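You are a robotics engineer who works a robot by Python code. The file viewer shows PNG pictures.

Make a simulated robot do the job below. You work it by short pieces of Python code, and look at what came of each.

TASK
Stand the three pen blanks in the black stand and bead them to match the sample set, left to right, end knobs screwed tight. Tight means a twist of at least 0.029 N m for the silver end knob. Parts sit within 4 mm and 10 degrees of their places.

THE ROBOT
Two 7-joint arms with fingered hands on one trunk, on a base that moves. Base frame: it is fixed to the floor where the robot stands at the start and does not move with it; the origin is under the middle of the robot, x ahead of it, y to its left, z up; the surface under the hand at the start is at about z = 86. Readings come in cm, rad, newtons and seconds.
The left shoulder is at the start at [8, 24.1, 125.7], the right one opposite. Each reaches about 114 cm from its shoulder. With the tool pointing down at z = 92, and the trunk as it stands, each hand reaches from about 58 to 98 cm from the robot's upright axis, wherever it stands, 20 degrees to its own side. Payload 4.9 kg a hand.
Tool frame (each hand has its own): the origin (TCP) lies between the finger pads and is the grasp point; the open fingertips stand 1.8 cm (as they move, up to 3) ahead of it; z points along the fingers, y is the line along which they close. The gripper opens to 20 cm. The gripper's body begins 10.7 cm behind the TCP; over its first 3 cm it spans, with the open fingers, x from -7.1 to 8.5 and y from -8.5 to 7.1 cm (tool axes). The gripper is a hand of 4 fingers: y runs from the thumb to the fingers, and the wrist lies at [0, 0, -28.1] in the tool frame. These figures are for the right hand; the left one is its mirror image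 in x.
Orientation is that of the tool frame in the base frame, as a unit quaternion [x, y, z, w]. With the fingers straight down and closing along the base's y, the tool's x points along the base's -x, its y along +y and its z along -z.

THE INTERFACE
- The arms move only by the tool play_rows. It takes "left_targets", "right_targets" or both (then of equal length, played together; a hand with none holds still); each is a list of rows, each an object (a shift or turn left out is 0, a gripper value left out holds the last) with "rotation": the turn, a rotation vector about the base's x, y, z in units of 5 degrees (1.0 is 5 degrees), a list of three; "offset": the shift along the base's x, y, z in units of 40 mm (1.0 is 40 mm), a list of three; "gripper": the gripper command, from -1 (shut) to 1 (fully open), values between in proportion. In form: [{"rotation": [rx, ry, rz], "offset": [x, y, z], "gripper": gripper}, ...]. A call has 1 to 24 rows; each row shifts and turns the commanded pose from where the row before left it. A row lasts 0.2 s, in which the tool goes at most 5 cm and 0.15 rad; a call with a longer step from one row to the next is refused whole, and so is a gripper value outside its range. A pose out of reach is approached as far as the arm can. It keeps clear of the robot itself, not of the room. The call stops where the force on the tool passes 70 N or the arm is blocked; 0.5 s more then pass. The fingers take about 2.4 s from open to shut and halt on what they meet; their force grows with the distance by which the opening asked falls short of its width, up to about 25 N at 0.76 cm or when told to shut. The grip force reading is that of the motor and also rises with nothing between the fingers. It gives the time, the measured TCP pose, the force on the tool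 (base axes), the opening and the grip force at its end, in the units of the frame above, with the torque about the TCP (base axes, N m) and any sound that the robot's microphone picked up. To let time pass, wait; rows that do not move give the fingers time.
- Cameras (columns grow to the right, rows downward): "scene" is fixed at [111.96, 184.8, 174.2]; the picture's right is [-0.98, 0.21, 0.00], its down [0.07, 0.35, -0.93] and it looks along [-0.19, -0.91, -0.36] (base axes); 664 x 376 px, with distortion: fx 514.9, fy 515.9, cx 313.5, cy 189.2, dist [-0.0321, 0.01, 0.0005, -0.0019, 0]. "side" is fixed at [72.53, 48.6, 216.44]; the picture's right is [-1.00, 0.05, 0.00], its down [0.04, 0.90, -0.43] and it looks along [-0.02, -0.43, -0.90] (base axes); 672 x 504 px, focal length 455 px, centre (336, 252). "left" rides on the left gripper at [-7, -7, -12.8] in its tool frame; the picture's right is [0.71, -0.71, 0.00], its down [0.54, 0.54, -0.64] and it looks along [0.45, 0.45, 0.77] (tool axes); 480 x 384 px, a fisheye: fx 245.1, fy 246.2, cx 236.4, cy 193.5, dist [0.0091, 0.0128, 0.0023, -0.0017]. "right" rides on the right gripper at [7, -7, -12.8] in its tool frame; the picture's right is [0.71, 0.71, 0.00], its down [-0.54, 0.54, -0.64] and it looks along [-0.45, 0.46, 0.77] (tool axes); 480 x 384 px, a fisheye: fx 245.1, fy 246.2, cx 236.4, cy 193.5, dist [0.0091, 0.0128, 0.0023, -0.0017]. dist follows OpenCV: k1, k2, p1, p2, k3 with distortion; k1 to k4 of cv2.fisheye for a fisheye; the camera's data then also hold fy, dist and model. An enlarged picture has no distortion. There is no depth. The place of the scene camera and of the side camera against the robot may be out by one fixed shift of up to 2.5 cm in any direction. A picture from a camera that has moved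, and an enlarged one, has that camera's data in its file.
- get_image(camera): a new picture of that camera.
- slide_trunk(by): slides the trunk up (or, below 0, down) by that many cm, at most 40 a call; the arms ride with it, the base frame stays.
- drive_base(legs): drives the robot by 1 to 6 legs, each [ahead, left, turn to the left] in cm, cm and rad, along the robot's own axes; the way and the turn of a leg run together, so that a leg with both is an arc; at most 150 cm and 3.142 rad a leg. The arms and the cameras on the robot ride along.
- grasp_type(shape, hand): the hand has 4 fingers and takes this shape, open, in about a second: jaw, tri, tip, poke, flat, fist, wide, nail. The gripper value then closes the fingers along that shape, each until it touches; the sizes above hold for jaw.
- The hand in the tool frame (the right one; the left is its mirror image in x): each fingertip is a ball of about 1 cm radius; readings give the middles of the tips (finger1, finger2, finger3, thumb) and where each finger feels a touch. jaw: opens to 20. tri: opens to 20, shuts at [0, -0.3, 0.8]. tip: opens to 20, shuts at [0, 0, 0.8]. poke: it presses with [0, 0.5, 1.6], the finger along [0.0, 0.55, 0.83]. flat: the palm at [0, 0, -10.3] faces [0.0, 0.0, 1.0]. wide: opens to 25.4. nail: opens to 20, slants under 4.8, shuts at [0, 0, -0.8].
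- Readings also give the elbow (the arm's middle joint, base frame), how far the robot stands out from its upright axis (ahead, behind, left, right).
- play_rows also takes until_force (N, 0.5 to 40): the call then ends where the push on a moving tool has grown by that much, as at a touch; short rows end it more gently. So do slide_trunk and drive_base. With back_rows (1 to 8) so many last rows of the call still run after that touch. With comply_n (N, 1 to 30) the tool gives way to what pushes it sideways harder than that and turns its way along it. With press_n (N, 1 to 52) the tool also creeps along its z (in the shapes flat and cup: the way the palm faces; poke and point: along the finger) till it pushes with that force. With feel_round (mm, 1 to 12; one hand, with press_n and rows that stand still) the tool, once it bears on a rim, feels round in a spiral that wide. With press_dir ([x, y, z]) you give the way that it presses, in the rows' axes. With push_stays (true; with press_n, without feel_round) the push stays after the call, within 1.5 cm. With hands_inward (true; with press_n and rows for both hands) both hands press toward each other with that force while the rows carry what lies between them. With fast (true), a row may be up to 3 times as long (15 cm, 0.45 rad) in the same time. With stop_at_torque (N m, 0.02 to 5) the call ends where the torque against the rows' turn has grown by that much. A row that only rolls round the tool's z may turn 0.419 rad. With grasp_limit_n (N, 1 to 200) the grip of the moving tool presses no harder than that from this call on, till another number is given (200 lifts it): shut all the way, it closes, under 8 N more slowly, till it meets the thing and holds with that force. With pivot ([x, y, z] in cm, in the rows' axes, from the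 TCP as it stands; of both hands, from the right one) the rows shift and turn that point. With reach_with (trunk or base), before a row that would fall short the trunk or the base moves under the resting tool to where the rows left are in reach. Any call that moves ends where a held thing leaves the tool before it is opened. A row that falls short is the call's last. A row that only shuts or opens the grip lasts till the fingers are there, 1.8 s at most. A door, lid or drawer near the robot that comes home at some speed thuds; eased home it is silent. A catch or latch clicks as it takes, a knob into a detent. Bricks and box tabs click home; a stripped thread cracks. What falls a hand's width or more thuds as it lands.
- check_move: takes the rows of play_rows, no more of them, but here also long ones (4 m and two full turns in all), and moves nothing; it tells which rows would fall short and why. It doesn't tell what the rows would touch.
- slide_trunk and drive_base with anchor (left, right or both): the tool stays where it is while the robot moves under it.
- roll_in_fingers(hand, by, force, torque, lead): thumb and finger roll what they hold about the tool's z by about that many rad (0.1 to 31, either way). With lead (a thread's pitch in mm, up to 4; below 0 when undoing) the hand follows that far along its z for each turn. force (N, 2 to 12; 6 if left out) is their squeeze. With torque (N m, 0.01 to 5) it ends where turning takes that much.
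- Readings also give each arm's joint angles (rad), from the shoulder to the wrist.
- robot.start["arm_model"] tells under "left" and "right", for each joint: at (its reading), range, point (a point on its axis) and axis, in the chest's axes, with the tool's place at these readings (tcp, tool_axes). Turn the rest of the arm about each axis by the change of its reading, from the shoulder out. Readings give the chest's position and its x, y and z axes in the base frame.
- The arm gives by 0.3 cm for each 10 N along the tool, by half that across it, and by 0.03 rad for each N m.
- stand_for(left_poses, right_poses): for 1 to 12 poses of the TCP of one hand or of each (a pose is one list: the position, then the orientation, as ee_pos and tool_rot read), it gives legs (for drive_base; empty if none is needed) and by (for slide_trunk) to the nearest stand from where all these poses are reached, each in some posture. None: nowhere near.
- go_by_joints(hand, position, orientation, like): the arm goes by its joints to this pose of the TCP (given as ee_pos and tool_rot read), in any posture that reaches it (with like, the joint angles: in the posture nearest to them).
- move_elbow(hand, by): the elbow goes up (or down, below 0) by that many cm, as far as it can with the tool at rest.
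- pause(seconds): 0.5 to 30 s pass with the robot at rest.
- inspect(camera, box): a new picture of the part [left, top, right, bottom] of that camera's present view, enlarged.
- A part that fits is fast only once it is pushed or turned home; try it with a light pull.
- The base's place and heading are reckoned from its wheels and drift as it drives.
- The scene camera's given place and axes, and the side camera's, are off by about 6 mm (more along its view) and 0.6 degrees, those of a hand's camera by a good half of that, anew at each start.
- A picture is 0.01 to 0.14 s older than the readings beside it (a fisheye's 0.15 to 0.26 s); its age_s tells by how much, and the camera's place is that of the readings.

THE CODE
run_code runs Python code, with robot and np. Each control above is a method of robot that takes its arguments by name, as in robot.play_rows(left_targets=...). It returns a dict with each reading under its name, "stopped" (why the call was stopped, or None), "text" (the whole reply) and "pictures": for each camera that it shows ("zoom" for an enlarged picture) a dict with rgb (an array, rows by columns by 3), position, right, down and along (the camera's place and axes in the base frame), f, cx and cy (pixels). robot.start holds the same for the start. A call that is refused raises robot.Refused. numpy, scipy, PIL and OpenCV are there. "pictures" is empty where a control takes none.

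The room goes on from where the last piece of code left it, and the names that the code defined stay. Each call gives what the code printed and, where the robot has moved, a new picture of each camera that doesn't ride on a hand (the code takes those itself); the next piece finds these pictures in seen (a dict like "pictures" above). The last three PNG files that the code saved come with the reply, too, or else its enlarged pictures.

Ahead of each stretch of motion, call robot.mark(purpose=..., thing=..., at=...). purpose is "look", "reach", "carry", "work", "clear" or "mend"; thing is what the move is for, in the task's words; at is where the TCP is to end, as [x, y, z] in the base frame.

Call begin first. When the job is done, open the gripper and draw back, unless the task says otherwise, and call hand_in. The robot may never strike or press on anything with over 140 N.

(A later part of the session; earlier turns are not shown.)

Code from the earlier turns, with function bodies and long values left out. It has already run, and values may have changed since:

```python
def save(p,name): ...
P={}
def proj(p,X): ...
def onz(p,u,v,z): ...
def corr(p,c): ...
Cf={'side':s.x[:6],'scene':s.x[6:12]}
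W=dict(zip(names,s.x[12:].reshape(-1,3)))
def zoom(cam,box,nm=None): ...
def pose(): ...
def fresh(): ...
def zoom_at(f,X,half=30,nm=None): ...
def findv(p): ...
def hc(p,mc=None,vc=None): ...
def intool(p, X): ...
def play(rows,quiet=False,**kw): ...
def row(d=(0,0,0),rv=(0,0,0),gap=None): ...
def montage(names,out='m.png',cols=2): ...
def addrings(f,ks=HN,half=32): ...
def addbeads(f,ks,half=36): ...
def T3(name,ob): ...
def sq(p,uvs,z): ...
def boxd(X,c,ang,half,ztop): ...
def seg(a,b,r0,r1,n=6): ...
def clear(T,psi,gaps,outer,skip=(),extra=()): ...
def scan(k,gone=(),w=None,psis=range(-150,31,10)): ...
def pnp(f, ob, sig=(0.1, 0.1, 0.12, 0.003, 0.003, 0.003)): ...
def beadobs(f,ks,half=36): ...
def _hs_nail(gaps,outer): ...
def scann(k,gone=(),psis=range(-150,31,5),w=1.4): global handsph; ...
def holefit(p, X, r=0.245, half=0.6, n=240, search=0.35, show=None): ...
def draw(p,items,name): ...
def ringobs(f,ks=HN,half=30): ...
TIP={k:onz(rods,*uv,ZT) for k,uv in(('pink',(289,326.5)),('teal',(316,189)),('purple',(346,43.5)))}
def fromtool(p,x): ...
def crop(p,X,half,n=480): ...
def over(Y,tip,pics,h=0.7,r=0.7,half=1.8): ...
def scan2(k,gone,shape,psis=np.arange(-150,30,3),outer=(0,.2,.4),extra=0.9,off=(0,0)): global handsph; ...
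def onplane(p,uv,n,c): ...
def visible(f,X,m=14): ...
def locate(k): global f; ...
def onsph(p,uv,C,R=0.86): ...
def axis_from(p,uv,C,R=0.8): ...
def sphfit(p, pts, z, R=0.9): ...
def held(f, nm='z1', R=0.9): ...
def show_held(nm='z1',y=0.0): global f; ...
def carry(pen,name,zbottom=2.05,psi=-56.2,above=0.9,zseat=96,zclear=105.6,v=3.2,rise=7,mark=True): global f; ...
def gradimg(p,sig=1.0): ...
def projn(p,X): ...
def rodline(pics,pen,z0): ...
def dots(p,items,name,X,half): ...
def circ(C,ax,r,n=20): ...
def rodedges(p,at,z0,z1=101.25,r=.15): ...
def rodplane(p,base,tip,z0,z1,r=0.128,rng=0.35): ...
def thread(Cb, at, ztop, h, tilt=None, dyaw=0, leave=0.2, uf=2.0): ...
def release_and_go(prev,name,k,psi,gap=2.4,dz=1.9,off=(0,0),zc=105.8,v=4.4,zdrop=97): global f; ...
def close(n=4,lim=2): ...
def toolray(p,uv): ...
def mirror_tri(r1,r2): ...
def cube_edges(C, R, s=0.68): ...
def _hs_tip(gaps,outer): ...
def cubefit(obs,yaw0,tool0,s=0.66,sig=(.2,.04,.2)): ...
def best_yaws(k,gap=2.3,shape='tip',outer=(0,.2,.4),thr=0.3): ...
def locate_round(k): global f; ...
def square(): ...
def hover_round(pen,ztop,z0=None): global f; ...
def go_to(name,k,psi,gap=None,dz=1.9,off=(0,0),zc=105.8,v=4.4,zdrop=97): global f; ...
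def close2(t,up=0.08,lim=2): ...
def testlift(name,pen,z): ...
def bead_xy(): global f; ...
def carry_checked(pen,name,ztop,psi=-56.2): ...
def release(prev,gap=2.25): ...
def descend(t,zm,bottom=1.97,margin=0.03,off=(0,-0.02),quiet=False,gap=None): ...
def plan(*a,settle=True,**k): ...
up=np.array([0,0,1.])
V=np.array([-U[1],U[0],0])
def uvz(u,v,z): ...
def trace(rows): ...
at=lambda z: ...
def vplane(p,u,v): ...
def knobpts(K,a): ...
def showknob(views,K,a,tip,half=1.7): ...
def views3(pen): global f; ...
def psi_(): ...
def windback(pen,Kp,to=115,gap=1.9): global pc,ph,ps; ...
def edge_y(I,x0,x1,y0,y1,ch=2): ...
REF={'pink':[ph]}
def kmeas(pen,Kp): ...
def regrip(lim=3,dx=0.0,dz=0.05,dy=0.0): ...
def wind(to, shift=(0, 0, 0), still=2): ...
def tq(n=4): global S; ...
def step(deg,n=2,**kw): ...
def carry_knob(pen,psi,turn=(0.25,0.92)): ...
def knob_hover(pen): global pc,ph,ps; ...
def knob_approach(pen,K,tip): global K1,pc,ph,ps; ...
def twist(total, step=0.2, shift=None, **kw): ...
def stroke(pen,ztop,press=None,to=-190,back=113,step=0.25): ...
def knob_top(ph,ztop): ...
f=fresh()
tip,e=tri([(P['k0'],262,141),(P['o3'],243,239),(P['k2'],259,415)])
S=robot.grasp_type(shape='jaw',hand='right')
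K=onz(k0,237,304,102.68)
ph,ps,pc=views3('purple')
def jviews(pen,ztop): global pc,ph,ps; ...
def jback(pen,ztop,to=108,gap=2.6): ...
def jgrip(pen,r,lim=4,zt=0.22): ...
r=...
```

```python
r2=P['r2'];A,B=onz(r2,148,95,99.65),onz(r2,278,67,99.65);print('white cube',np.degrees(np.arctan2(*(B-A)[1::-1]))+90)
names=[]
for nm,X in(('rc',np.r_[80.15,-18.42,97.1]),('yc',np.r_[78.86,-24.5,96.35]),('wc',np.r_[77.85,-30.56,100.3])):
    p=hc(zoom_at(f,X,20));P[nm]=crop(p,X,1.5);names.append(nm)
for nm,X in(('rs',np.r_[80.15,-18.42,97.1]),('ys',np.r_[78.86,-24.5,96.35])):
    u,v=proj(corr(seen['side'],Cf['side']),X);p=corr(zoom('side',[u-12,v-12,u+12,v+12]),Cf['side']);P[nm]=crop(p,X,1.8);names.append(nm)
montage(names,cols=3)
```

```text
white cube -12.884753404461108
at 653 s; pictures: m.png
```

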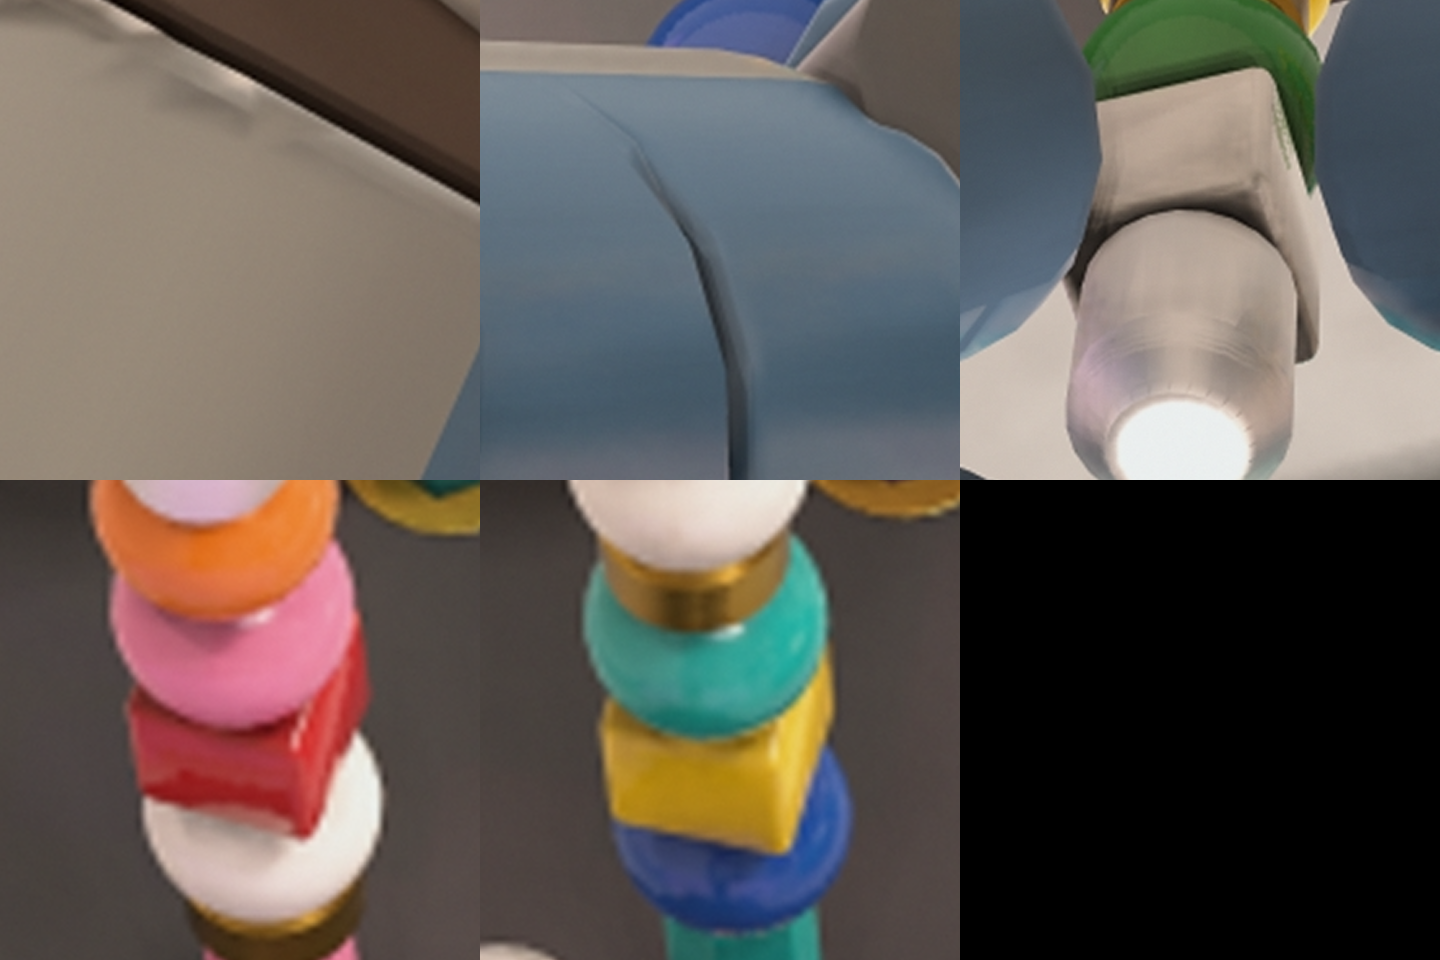

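```python
for nm,a,b,c,z in(('rs',(145,313),(307,358),(371,215),96.42),('ys',(615-480,335),(788-480,374),(834-480,238),95.67)):
    A,B,C_=[onz(P[nm],*uv,z) for uv in(a,b,c)]
    print(nm,np.degrees(np.arctan2(*(A-B)[1::-1])),np.degrees(np.arctan2(*(B-C_)[1::-1]))-90,np.linalg.norm(A-B),np.linalg.norm(B-C_))
wc=P['wc'];A,B=onz(wc,1100-960,101,99.65),onz(wc,1258-960,68,99.65);print(np.degrees(np.arctan2(*(B-A)[1::-1]))+90)
```

```text
rs -19.508784207537744 -22.161705801069346 1.283881974682553 1.2983620628012111
ys -16.655873342309828 -17.08906779710877 1.3446261903698857 1.2184814469058827
-13.282385600994061
at 653 s; pictures: none, as the robot has not moved
```

```python
if jgrip('purple',r,lim=8,zt=0.22):
    twist(np.radians(psi_()+190),0.18,stop_at_torque=0.025)
    if not S['stopped'] and S['right_ft_torque'][2]<0.025:r=jback('purple',102.51)
```

```text
grip 8.0 [77.9, -30.7, 102.66] [0.1, 0.5, -0.5] [[0.65, 0.12, 0.78], [-0.06, 0.68, 0.78], [-0.64, -0.11, 0.83], [0.08, -0.62, 0.81]]
t 660.3 psi 107.8 -> -190.3 pos [77.85, -30.66, 102.67] z-axis [-0.001  0.008 -1.   ] F [-0.9, 0.2, -1.3] T [0.01, -0.03, 0.0] gap 0.86 grip 8.0 
  touch [[0.67, 0.03, 0.76], [-0.14, 0.74, 0.75], [-0.56, -0.08, 0.82], [0.09, -0.43, 0.67]] 
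  stopped: None []
t 665.1 psi -190.0 -> 108.0 pos [77.89, -30.7, 102.68] z-axis [ 0.  0. -1.] F [0.7, 0.0, -0.3] T [0.02, 0.01, -0.01] gap 2.64 grip 0.0 
  touch None 
  stopped: None []
[[2.33, -0.09, 0.81], [0.02, 2.28, 0.82], [-2.25, 0.01, 0.79], [0.02, -2.31, 0.81]] 0.1
skip h_pink 0.948 0.026 0.8416666666666667
view [ 0.06   0.069 -0.182] [ 0.597 -2.104  0.162] rms 0.39
knob top [ 77.798 -30.642 102.51 ] tool [ 0.134 -0.044  0.201] r 0.32 [252. 205.]
at 666 s; pictures: scene, side, m.png
```

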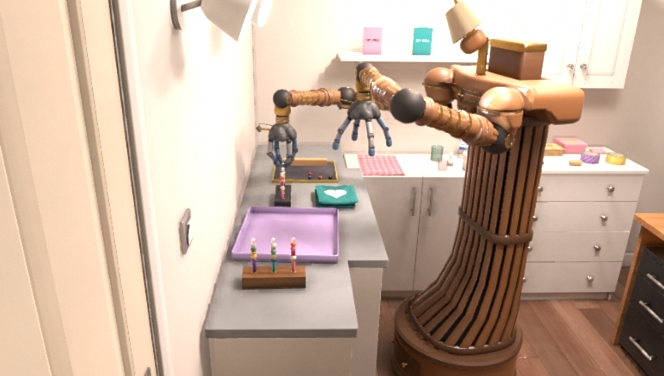

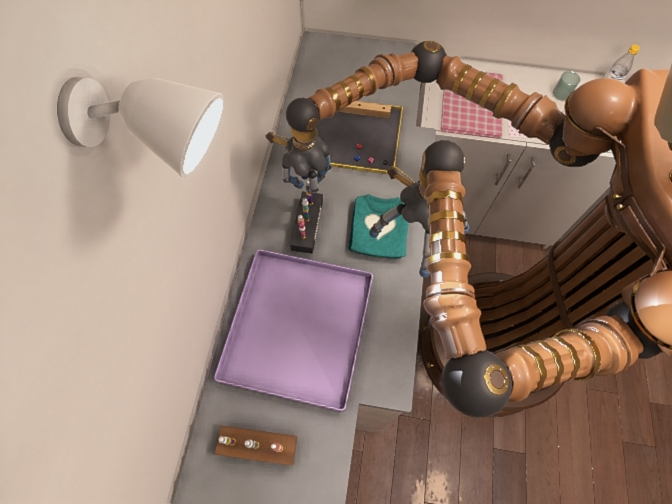

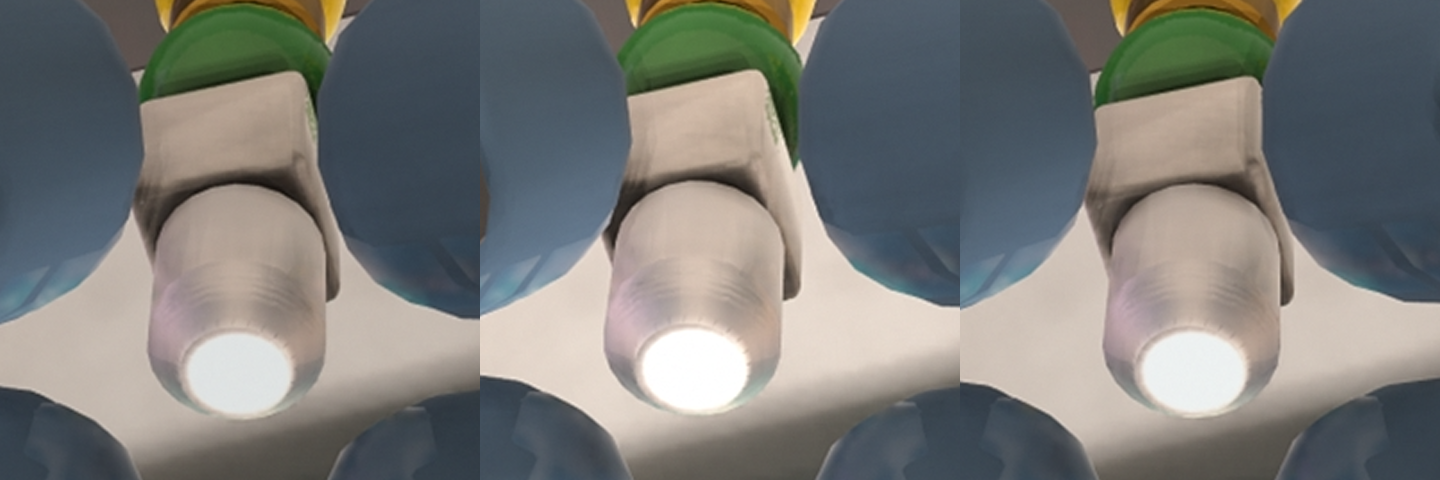

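```python
if jgrip('purple',r,lim=8,zt=0.24):
    twist(np.radians(psi_()+190),0.15,stop_at_torque=0.025)
    if S['stopped']:m=tq(4);print(S['right_touch'],S['right_grasp_force'])
```

```text
grip 8.0 [77.88, -30.64, 102.77] [0.2, 0.2, 0.6] [[0.61, -0.01, 0.77], [0.04, 0.72, 0.82], [-0.65, -0.04, 0.83], [-0.1, -0.59, 0.8]]
t 675.2 psi 107.8 -> -190.0 pos [77.78, -30.67, 102.86] z-axis [ 0.007  0.007 -1.   ] F [-2.3, -0.2, 0.3] T [-0.04, 0.04, 0.06] gap 1.06 grip 7.8 
  touch [[0.51, -0.15, 0.92], [-0.06, 0.59, 0.86], [-0.67, -0.07, 0.88], [0.1, -0.54, 0.91]] 
  stopped: None []
at 675 s; pictures: scene, side
```

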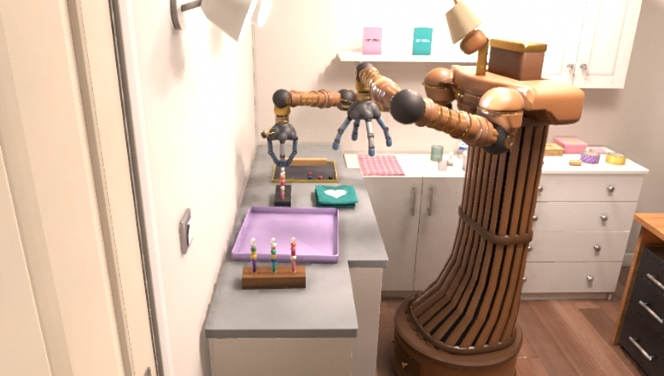

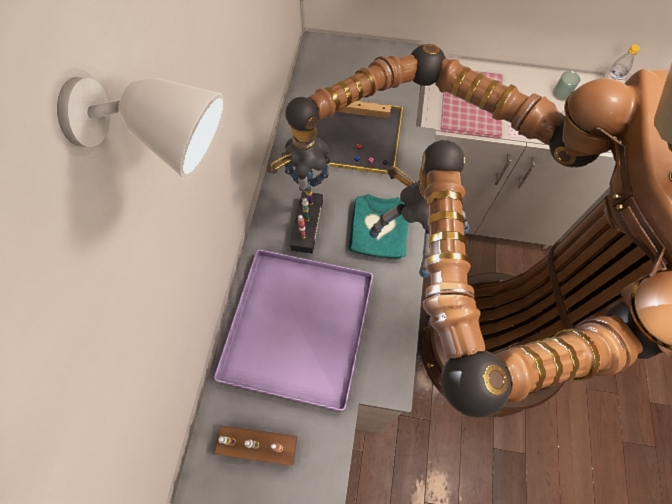

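```python
m=tq(9);print(S['right_touch'],S['right_grasp_force'],S['right_contact_force'],S['right_joint angles'])
print([l for l in S['text'].split('\n') if not l.startswith('left') and not l.startswith('right')])
```

```text
Tz [0.06, 0.07, 0.06, 0.09, 0.07, 0.06, 0.02, 0.11, 0.04, 0.04] mean 0.062 t 678.3
[[0.48, -0.04, 0.87], [0.03, 0.54, 0.84], [-0.7, -0.07, 0.92], [-0.03, -0.6, 0.81]] 8.2 [-2.0, -0.4, 2.3] [0.785, 1.548, -1.41, 1.459, 1.529, -1.716, 2.41]
['t: 678.3', 'trunk travel left (down, up): [-27.1, 56.9]', 'robot x, y, heading: [-0.01, -0.2, 0.001]', 'stands out: [88.3, 30.0, 42.7, 61.3]', 'chest position: [0.61, -0.11, 125.31]', 'chest axes: [[1.0, 0.0, -0.0049], [0.0, 1.0, 0.0012], [0.0049, -0.0012, 1.0]]']
at 678 s; pictures: scene, side
```

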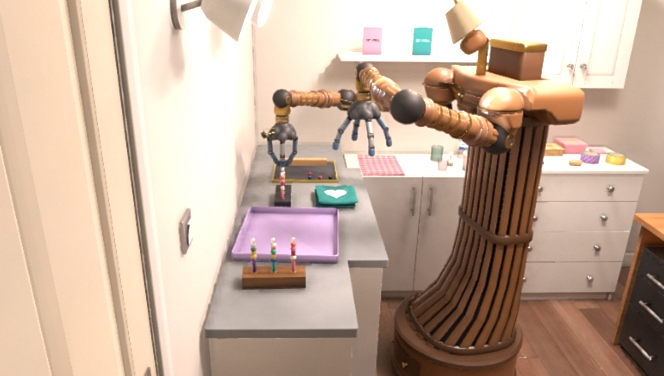

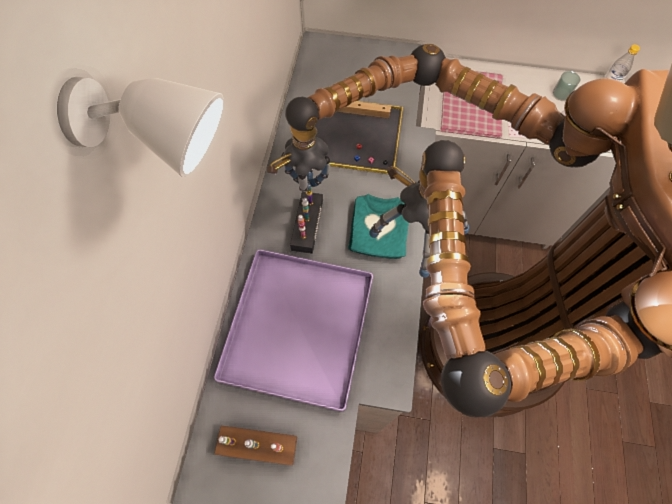

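```python
p0,R0=pose();robot.mark(purpose='clear',thing='silver end knob',at=[float(p0[0]),float(p0[1]),105.6])
play([row(gap=1.6),row(gap=2.6)],quiet=True)
f=fresh();pnp(f,ringobs(f));X=np.r_[77.75,-30.6,100.8];P['wc']=crop(hc(zoom_at(f,X,30)),X,1.8);save(P['wc'],'wc.png')
def jmove(pen,Kxy,to,zt=102.7):
    p0,R0=pose();T=np.r_[Kxy,zt];robot.mark(purpose='reach',thing='silver end knob',at=T.tolist())
    rows=plan([(p0[0],p0[1],105.9),(T[0],T[1],105.9),T+[0,0,2.5]],R0,v=1.9,rad=1.0,v0=0.8,v1=0.6,settle=False)
    tot=np.radians(to-psi_());a=min(0.14,tot/len(rows))
    for r_ in rows:r_['rotation']=[0,0,a/np.radians(5)]
    rem=tot-a*len(rows);n=int(np.ceil(rem/0.4)) if rem>0.01 else 0
    print(len(rows),n,[float(round(p[2],1)) for p,y in trace(rows)],[float(round(np.linalg.norm(p[:2]-p0[:2]),1)) for p,y in trace(rows)])
    return rows+[row(rv=[0,0,rem/n]) for i in range(n)]+[row(),row()]
rows=jmove('teal',np.array([78.92,-24.56]),108)
```

```text
view [ 0.023 -0.001 -0.121] [ 0.622 -1.157  2.513] rms 0.25
7 11 [103.7, 105.1, 105.9, 105.9, 105.9, 105.8, 105.2] [0.0, 0.0, 1.3, 2.9, 4.5, 5.8, 6.1]
at 680 s; pictures: scene, side, wc.png
```

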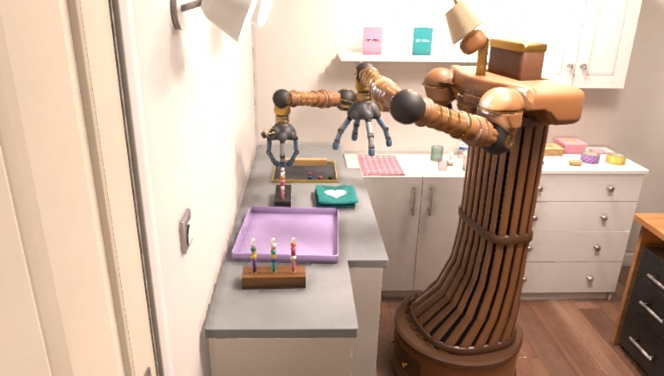

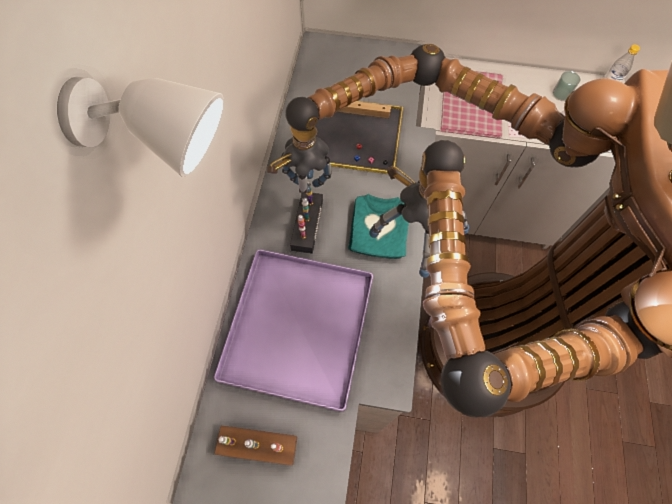

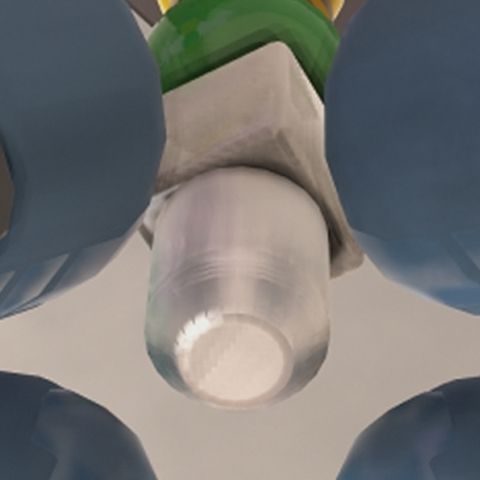

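```python
wc=P['wc'];A,B=onz(wc,163,95,99.62),onz(wc,277,41,99.62);print('cube',(np.degrees(np.arctan2(*(B-A)[1::-1]))+45)%90-45)
names=[]
for pen in('purple','teal','pink'):
    X=W['h_'+pen]+[0,0,1.0]
    P['b'+pen]=crop(hc(zoom_at(f,X,22)),X,2.0);names.append('b'+pen)
for pen in('purple','teal','pink'):
    X=W['h_'+pen]+[0,0,1.0];u,v=proj(corr(seen['side'],Cf['side']),X);P['c'+pen]=crop(corr(zoom('side',[u-10,v-10,u+10,v+10]),Cf['side']),X,2.0);names.append('c'+pen)
montage(names,cols=3)
```

```text
cube -26.531420880114688
at 680 s; pictures: m.png
```

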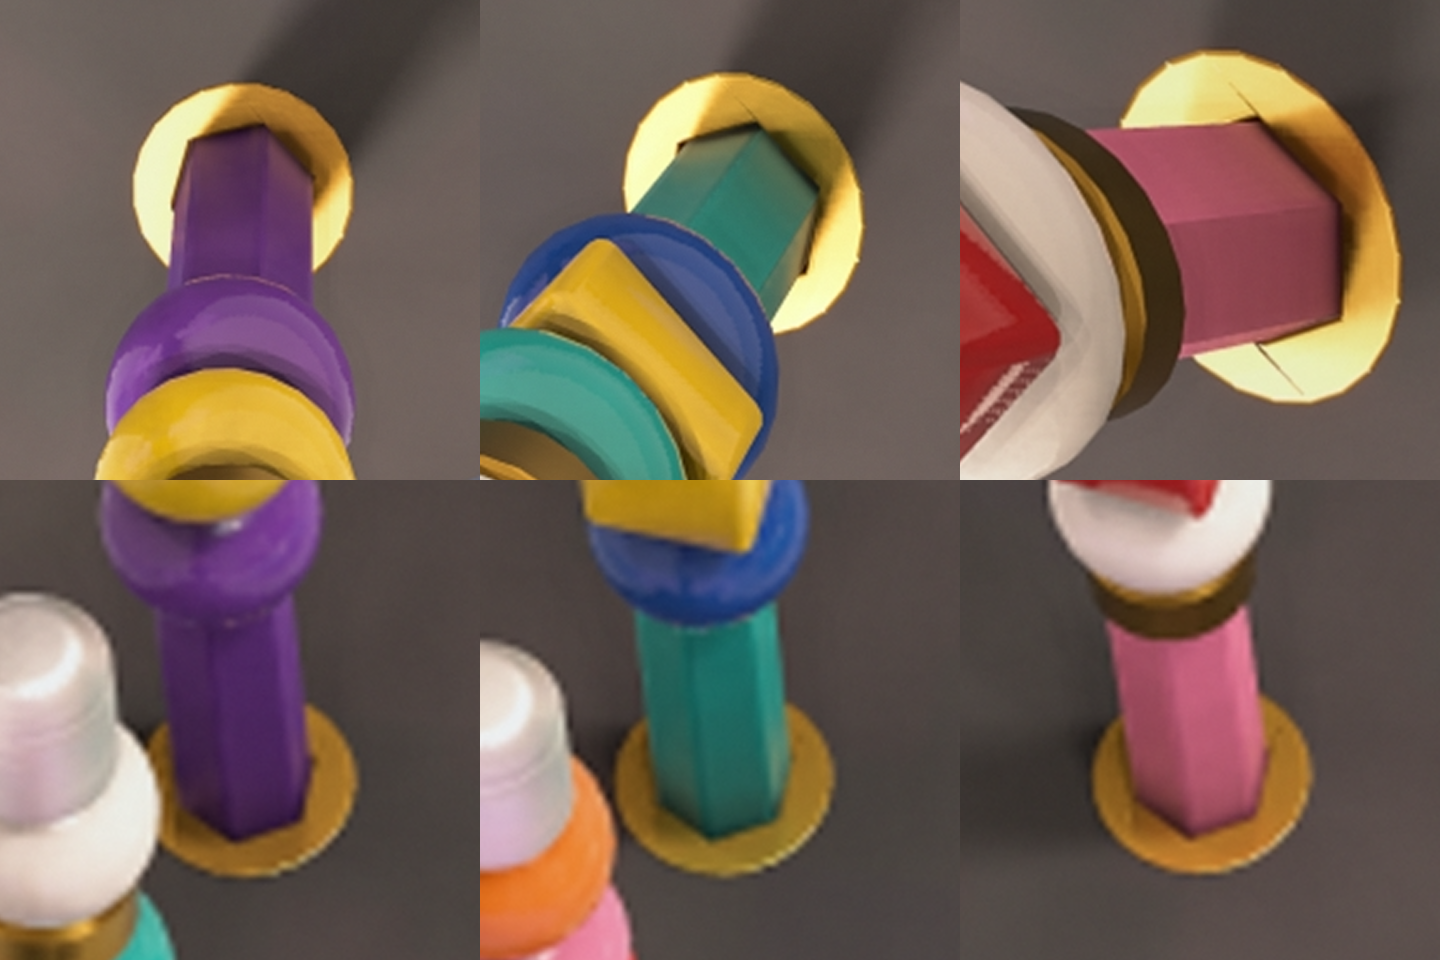

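```python
r=knob_top(hc(zoom('right',[195,120,275,210])),102.48)
Kp=onz(P['wc'],236,358,102.48);t=intool(f,Kp);print(Kp,t,S['right_ee_pos'])
p0,R0=pose();d=R0.apply([t[0]-0.04,t[1]+0.065,0]);d[2]=0
L=intool(f,np.r_[Kp[:2],100.45])[2]-0.55;print(L)
robot.mark(purpose='mend',thing='white cube bead',at=[float(p0[0]),float(p0[1]),float(p0[2]-L)])
play([row(d-0.15*V+[0,0,-L*0.25],[0,0,np.radians(-189-psi_())])]+[row([0,0,-L*0.25])]*3,until_force=1.5)
if not S['stopped'] and not S.get('right_touch'):
    play([dict(row(0.15*V),gripper=-1)]+[dict(row([0,0,0.001]),gripper=-1)]*4,grasp_limit_n=2)
f=fresh();P['wc']=crop(hc(zoom_at(f,np.r_[Kp[:2],100.8],30)),np.r_[Kp[:2],100.8],1.8);save(P['wc'],'wc.png')
```

```text
knob top [ 77.866 -30.488 102.48 ] tool [ 0.06  -0.244  0.252] r 0.33 [216. 186.]
[ 77.878 -30.539 102.48 ] [ 0.081 -0.196  0.251] [77.91, -30.6, 102.78]
1.7313982551811928
t 681.1 pos [77.92, -30.63, 101.01] yaw -188.9 z-axis [ 0.004  0.004 -1.   ] F [-0.6, 0.3, -0.8] T [-0.01, -0.01, 0.0] gap 2.58 grip 0.0 stopped None
  tips [[2.2, -0.1, 0.79], [-0.02, 2.18, 0.82], [-2.26, -0.05, 0.84], [0.05, -2.36, 0.87]] q [0.787, 1.552, -1.442, 1.461, 1.534, -1.688, 2.398] chest [0.55, -0.19, 124.79]
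  extra {"right joints allow a turn about the tool's z of": [0.698, -5.236]}
t 682.4 pos [77.87, -30.45, 101.05] yaw -188.9 z-axis [ 0.002  0.004 -1.   ] F [-0.6, 0.4, -0.1] T [0.01, 0.03, 0.02] gap 1.05 grip 2.2 stopped None
  tips [[1.57, -0.02, 0.75], [-0.08, 1.63, 0.77], [-1.61, -0.01, 0.85], [0.03, -1.54, 0.86]] q [0.785, 1.55, -1.442, 1.461, 1.534, -1.689, 2.4] chest [0.55, -0.2, 124.79]
  extra {'left_mean force': [-0.03, 0.12, -0.15], 'right_mean force': [-0.36, 0.16, 0.21], 'right_touch': [[0.74, -0.17, 0.86], [0.23, 0.81, 0.79], [-0.83, 0.21, 0.79], [-0.16, -0.71, 0.79]], "right joints allow a turn about the tool's z of": [0.698, -5.236]}
at 682 s; pictures: scene, side, wc.png
```

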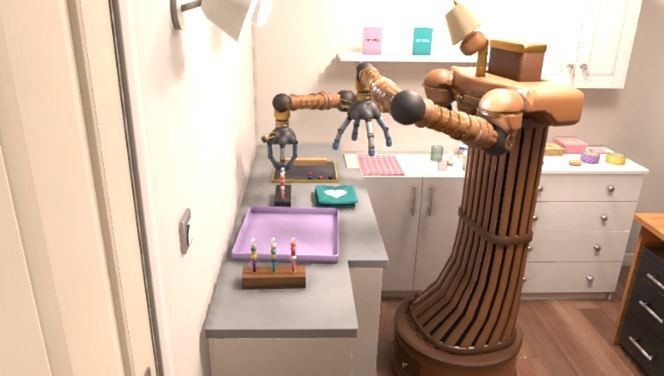

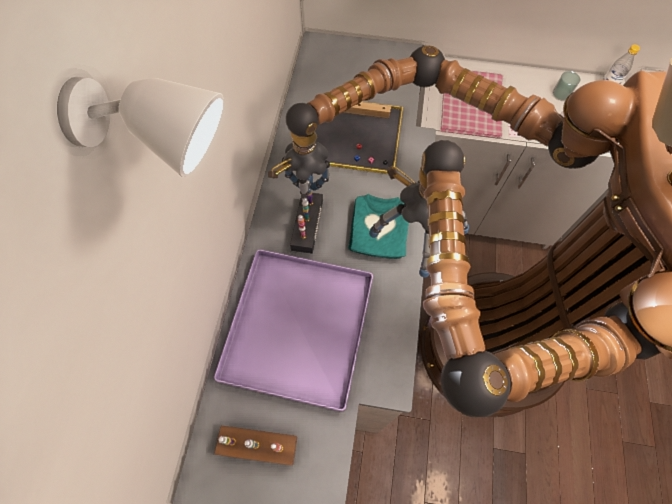

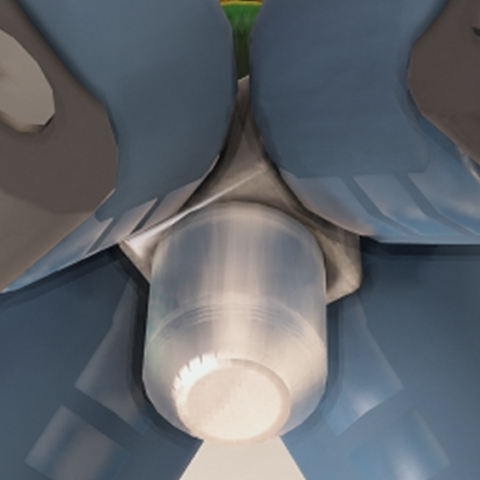

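```python
play([row(rv=[0,0,np.radians(13/4)])]*4+[row()]);
play([row(gap=1.7),row(gap=2.4),row()],quiet=True);print(S['right_fingertips'],S.get('right_touch'))
f=fresh();pnp(f,ringobs(f));P['wc']=crop(hc(zoom_at(f,np.r_[Kp[:2],100.8],30)),np.r_[Kp[:2],100.8],1.8)
X=W['h_purple']+[0,0,1.0];P['b0']=crop(hc(zoom_at(f,X,22)),X,2.0);montage(['wc','b0'])
```

```text
t 683.5 pos [77.87, -30.46, 100.97] yaw -176.3 z-axis [-0.002  0.006 -1.   ] F [-0.8, -0.3, 0.2] T [-0.04, -0.01, -0.02] gap 1.09 grip 2.6 stopped None
  tips [[1.51, 0.03, 0.78], [-0.14, 1.67, 0.78], [-1.76, -0.12, 0.79], [0.03, -1.54, 0.86]] q [0.784, 1.545, -1.433, 1.457, 1.532, -1.698, 2.176] chest [0.55, -0.21, 124.79]
  extra {'right_touch': [[0.67, -0.2, 0.81], [0.11, 0.87, 0.76], [-0.92, 0.29, 0.8], [-0.27, -0.87, 0.82]], "right joints allow a turn about the tool's z of": [0.873, -5.061]}
[[2.21, -0.02, 0.83], [0.0, 2.26, 0.89], [-2.16, 0.06, 0.79], [-0.02, -2.15, 0.72]] None
view [ 0.098  0.078 -0.064] [ 2.221 -2.309  2.201] rms 0.28
at 685 s; pictures: scene, side, m.png
```

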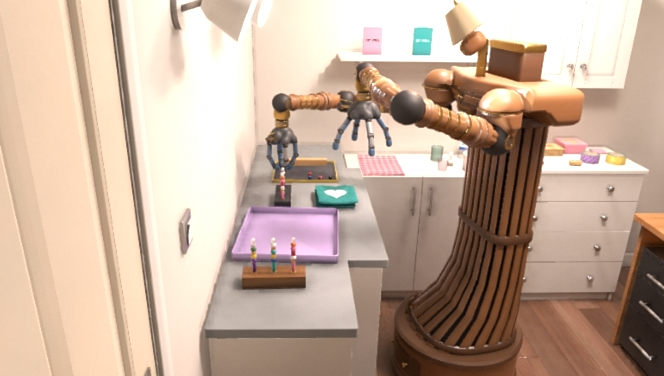

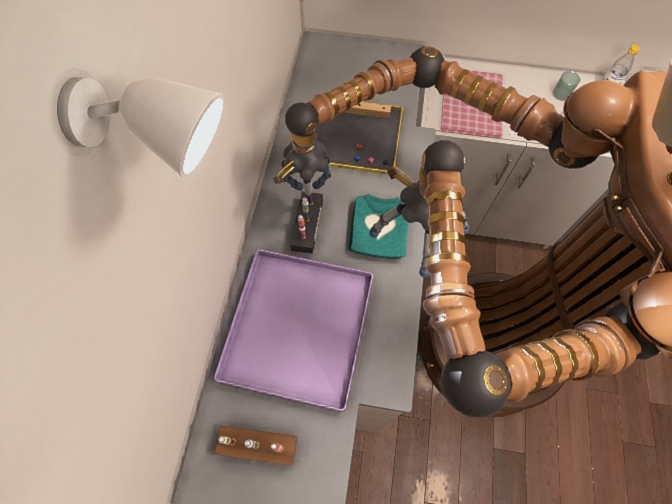

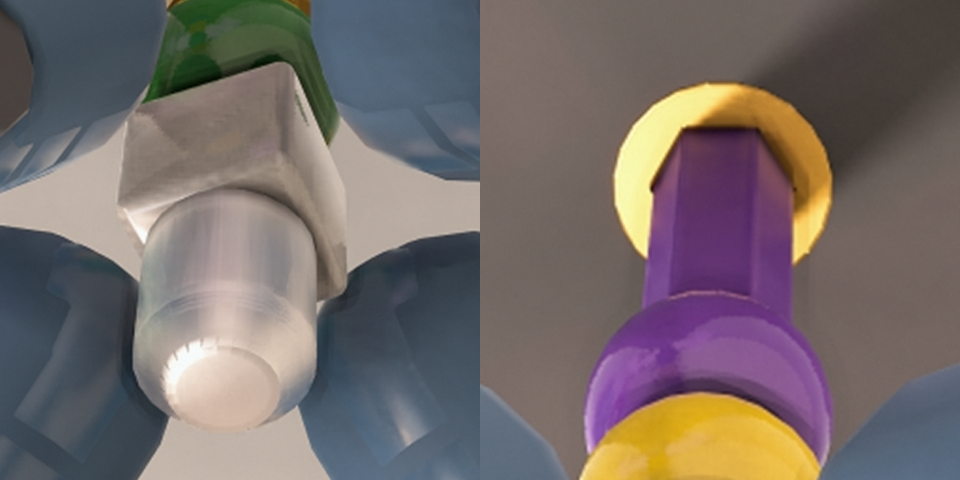

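```python
def eyaw(p,a,b,z,mod=90):
    A,B=onz(p,*a,z),onz(p,*b,z);y=np.degrees(np.arctan2(*(B-A)[1::-1]));return round((y+11.2+mod/2)%mod-mod/2,1),round(np.linalg.norm(B-A),2)
print('cube off square',eyaw(P['wc'],(131,108),(283,61),99.62))
print('socket edge',eyaw(P['b0'],(681-480,127),(758-480,126),90.68,60),'barrel edge',eyaw(P['b0'],(688-480,130),(759-480,131),90.68,60))
print('before: socket',eyaw(P['bpurple'],(188,141),(262,122),90.68,60),'barrel',eyaw(P['bpurple'],(193,142),(268,127),90.68,60))
```

```text
cube off square (np.float64(-9.5), np.float64(1.27))
socket edge (np.float64(-28.8), np.float64(0.63)) barrel edge (np.float64(29.6), np.float64(0.58))
before: socket (np.float64(-28.8), np.float64(0.62)) barrel (np.float64(28.2), np.float64(0.62))
at 685 s; pictures: none, as the robot has not moved
```

```python
play([row(rv=[0,0,np.radians(-8)])]*2,quiet=True)
play([dict(row([0,0,0.001]),gripper=-1)]*4,grasp_limit_n=3,quiet=True);print(psi_(),S['right_touch'],S['right_fingertips'])
play([row(rv=[0,0,np.radians(14/4)])]*4+[row()],quiet=True);print(psi_(),S['right_touch'],S['right_fingertips'],S['right_ft_torque'])
play([row(gap=1.7),row(gap=2.4),row()],quiet=True);print(S['right_fingertips'],S.get('right_touch'))
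f=fresh();pnp(f,ringobs(f));P['wc']=crop(hc(zoom_at(f,np.r_[Kp[:2],100.8],30)),np.r_[Kp[:2],100.8],1.8)
X=W['h_purple']+[0,0,1.0];P['b0']=crop(hc(zoom_at(f,X,22)),X,2.0);montage(['wc','b0'])
```

```text
-191.93346230881073 [[0.74, -0.13, 0.77], [0.16, 0.87, 0.82], [-0.85, 0.11, 0.71], [-0.13, -0.66, 0.84]] [[1.52, 0.03, 0.81], [0.01, 1.46, 0.83], [-1.59, -0.08, 0.81], [-0.01, -1.52, 0.81]]
-178.28031877081526 [[0.76, -0.26, 0.75], [-0.07, 0.85, 0.83], [-0.71, -0.19, 0.66], [-0.18, -0.71, 0.81]] [[1.22, 0.1, 0.63], [-0.07, 1.41, 0.82], [-1.45, -0.1, 0.84], [0.01, -1.34, 0.82]] [0.05, -0.02, -0.02]
[[2.26, 0.04, 0.79], [-0.05, 2.1, 0.83], [-2.16, -0.05, 0.88], [0.02, -2.16, 0.8]] None
view [-0.055  0.041 -0.145] [1.999 0.44  3.56 ] rms 0.31
at 690 s; pictures: scene, side, m.png
```

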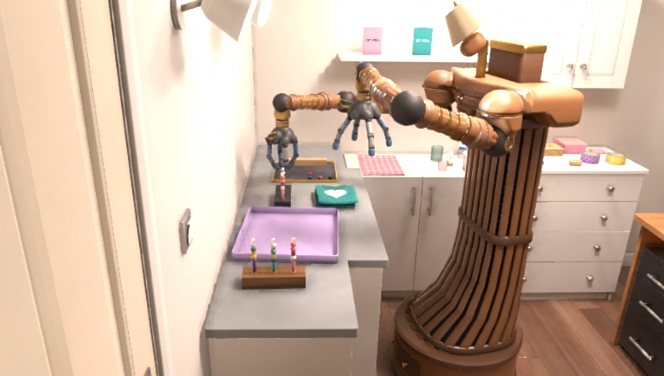

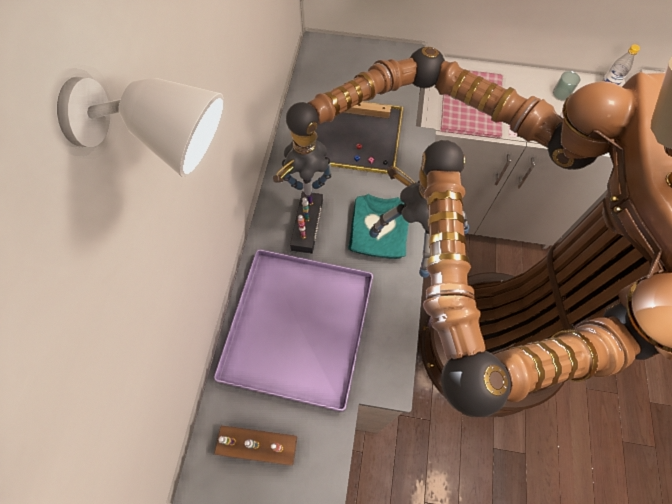

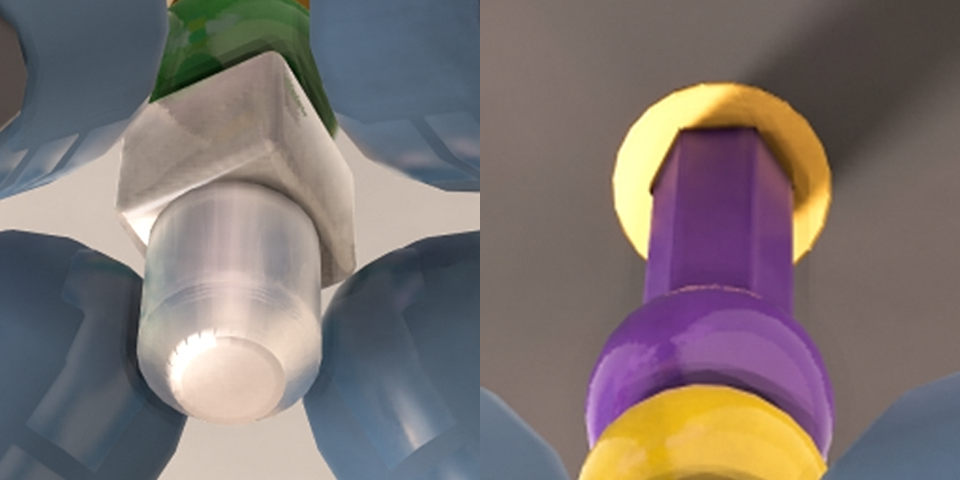

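```python
print('cube off square',eyaw(P['wc'],(133,110),(272,50),99.62),eyaw(P['wc'],(275,52),(354,178),99.62),eyaw(P['wc'],(117,207),(275,137),100.97))
print(S['right_ee_pos'],psi_())
```

```text
cube off square (np.float64(-4.9), np.float64(1.22)) (np.float64(-3.6), np.float64(1.32)) (np.float64(-3.5), np.float64(1.31))
[77.94, -30.55, 101.01] -178.28031877081526
at 690 s; pictures: none, as the robot has not moved
```

```python
Kp=onz(P['wc'],228,378,102.48);t=intool(f,Kp);print(Kp,t)
p0,R0=pose();d=R0.apply([t[0]-0.04,t[1]+0.065,0]);d[2]=0;L=0.24-t[2]
robot.mark(purpose='work',thing='silver end knob',at=[float(p0[0]),float(p0[1]),float(p0[2]+L)])
d=0.6*d+0.4*np.r_[(W['h_purple']-fromtool(f,[0.04,-0.065,0]))[:2],0]
play([row([0,0,L*0.55]),row(d+[0,0,L*0.45],[0,0,0.1])]+[row(rv=[0,0,0.33])]*3,quiet=True)
play([dict(row([0,0,0.001]),gripper=-1)]*4,grasp_limit_n=8,quiet=True);print(psi_(),S['right_grasp_force'],S['right_ee_pos'],S['right_touch'],S['right_ft_torque'])
def jstep(deg,n=1):
    play([row(rv=[0,0,-np.radians(deg)/n])]*n,quiet=True)
    tp=S.get('right_touch');ft=S['right_fingertips']
    sk=(tp[1][0]-tp[3][0]-tp[0][1]+tp[2][1])/4 if tp and all(tp) else 9
    df=(ft[1][0]-ft[3][0]-ft[0][1]+ft[2][1])/4
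    ex={k:v for k,v in S.items() if k not in robot.start and k not in('text','right_touch','left_mean force','right_mean force') and 'joints allow' not in k}
    print('t %.1f psi %.1f Tz %.2f grip %.1f gap %.2f skew %.2f defl %.2f'%(S['t'],psi_(),S['right_ft_torque'][2],S['right_grasp_force'],S['right_finger_gap'],sk,df),'F',S['right_contact_force'],S['stopped'] or '',ex or '')
    return S['right_ft_torque'][2]
tp=S.get('right_touch')
if tp and all(tp):
    v=[]
    for i in range(5):
        v.append(jstep(5))
        if len(v)>=2 and np.mean(v[-2:])>=0.04:break
```

```text
[ 77.901 -30.466 102.48 ] [ 0.1   -0.18  -1.493]
-115.83070270527533 7.7 [77.9, -30.46, 102.72] [[0.62, -0.05, 0.93], [0.14, 0.62, 0.91], [-0.64, 0.12, 0.85], [-0.21, -0.56, 0.94]] [0.01, 0.0, -0.02]
t 693.7 psi -120.4 Tz 0.00 grip 7.8 gap 0.76 skew 0.09 defl 0.01 F [-0.2, 0.1, -0.4]  
t 694.3 psi -125.7 Tz -0.01 grip 8.3 gap 0.76 skew 0.08 defl 0.04 F [-0.6, 0.5, 1.3]  
t 694.8 psi -130.6 Tz -0.01 grip 7.6 gap 0.82 skew 0.06 defl 0.03 F [-1.2, 0.0, 0.7]  
t 695.4 psi -135.4 Tz 0.05 grip 8.1 gap 0.81 skew 0.09 defl 0.03 F [-0.5, 1.2, 1.2]  
t 696.1 psi -140.6 Tz 0.04 grip 7.5 gap 0.77 skew 0.04 defl 0.04 F [0.3, -0.5, 0.7]
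at 696 s; pictures: scene, side
```

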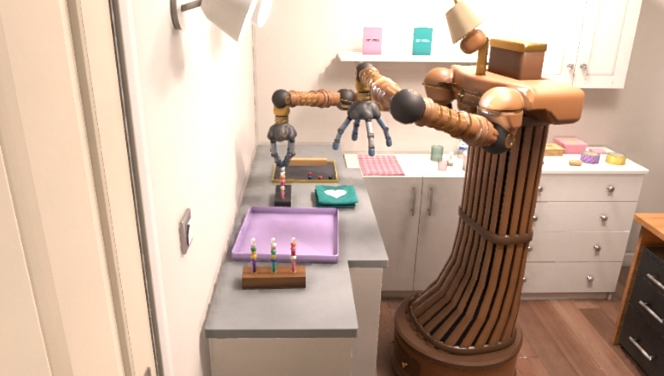

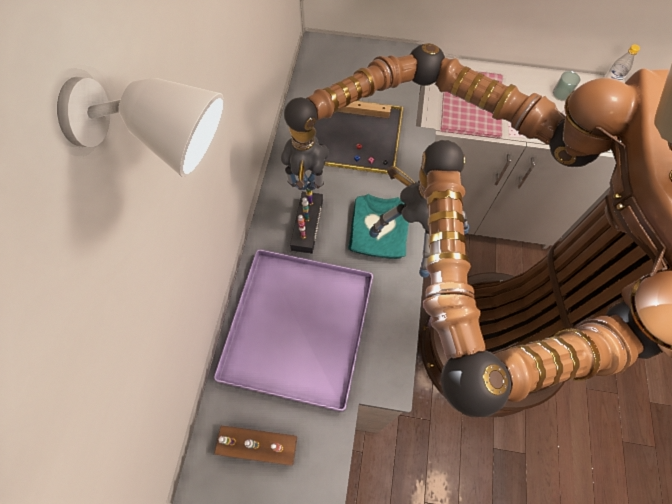

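```python
m=tq(6)
if m>=0.04:
    play([row(gap=1.7),row(gap=2.5),row()],quiet=True)
    f=fresh();pnp(f,ringobs(f));P['wc']=crop(hc(zoom_at(f,np.r_[Kp[:2],100.8],30)),np.r_[Kp[:2],100.8],1.8)
    X=W['h_purple']+[0,0,1.0];P['b1']=crop(hc(zoom_at(f,X,22)),X,2.0);montage(['wc','b1'])
```

```text
Tz [0.04, 0.07, 0.05, 0.02, 0.04, 0.02, 0.06] mean 0.043 t 697.9
skip h_pink 0.91 0.002 0.4166666666666667
view [-0.002  0.018 -0.07 ] [ 0.938 -0.054  1.354] rms 0.25
at 700 s; pictures: scene, side, m.png
```

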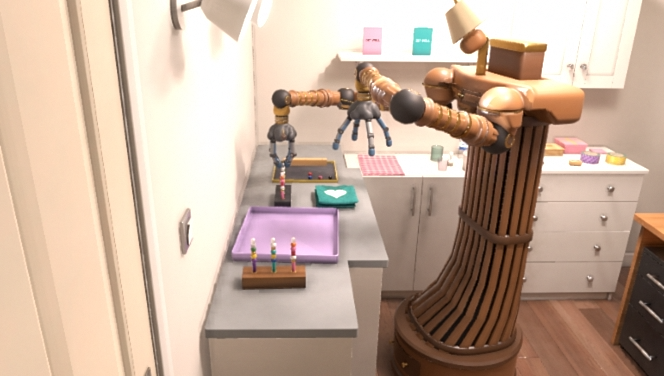

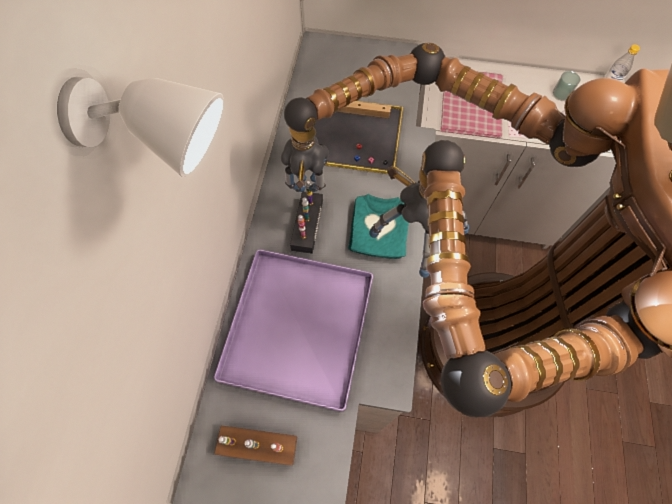

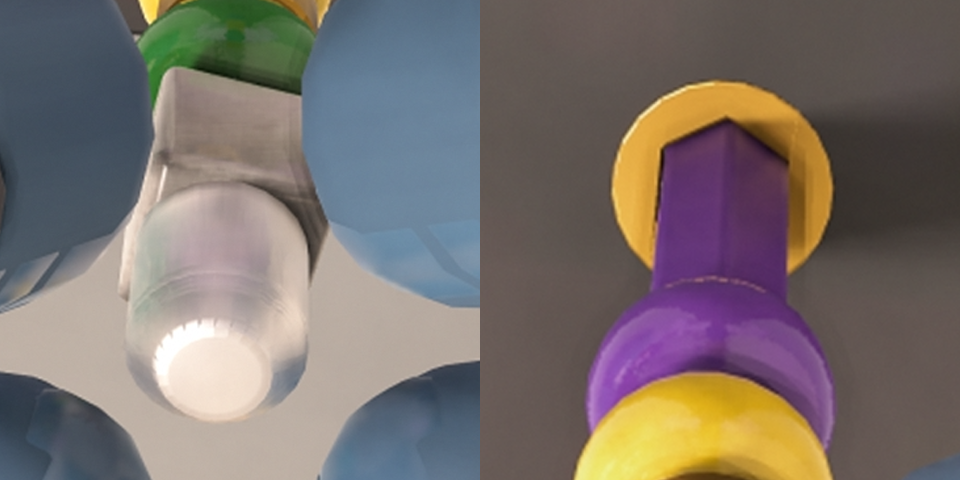

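```python
print('cube off square',eyaw(P['wc'],(174,67),(299,95),99.62))
print('socket',eyaw(P['b1'],(662-480,148),(726-480,117),90.68,60),eyaw(P['b1'],(726-480,117),(788-480,161),90.68,60),'barrel',eyaw(P['b1'],(665-480,153),(728-480,122),90.68,60))
```

```text
cube off square (np.float64(-8.1), np.float64(0.98))
socket (np.float64(-28.1), np.float64(0.58)) (np.float64(-29.8), np.float64(0.62)) barrel (np.float64(-27.7), np.float64(0.58))
at 700 s; pictures: none, as the robot has not moved
```

```python
rows=jmove('teal',np.array([78.92,-24.56]),108)
play(rows)
r=jviews('teal',102.5)
showknob([ph,ps,pc],np.array([78.9,-24.52,102.5]),up,TIP['teal'],half=2.0)
```

```text
7 9 [103.6, 105.0, 105.9, 105.9, 105.9, 105.8, 105.2] [0.0, 0.0, 1.2, 2.8, 4.4, 5.7, 6.0]
t 703.8 pos [79.01, -24.61, 105.23] yaw -251.9 z-axis [ 0.003  0.    -1.   ] F [0.1, 0.5, -0.6] T [0.0, 0.03, -0.02] gap 2.48 grip 0.0 stopped None
  tips [[2.22, -0.09, 0.87], [-0.06, 2.22, 0.93], [-2.19, -0.02, 0.86], [-0.06, -2.16, 0.77]] q [0.679, 1.609, -1.41, 1.417, 1.578, -1.728, -2.717] chest [0.69, -0.05, 124.61]
  extra {'left_mean force': [-0.09, -0.12, -0.1], 'right_mean force': [-0.02, 0.1, -0.06], "right joints allow a turn about the tool's z of": [5.76, -0.175]}
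view [ 0.043 -0.021 -0.048] [ 0.105 -1.474  2.948] rms 0.19
no top 175.79156159489264
at 704 s; pictures: scene, side, m.png
```

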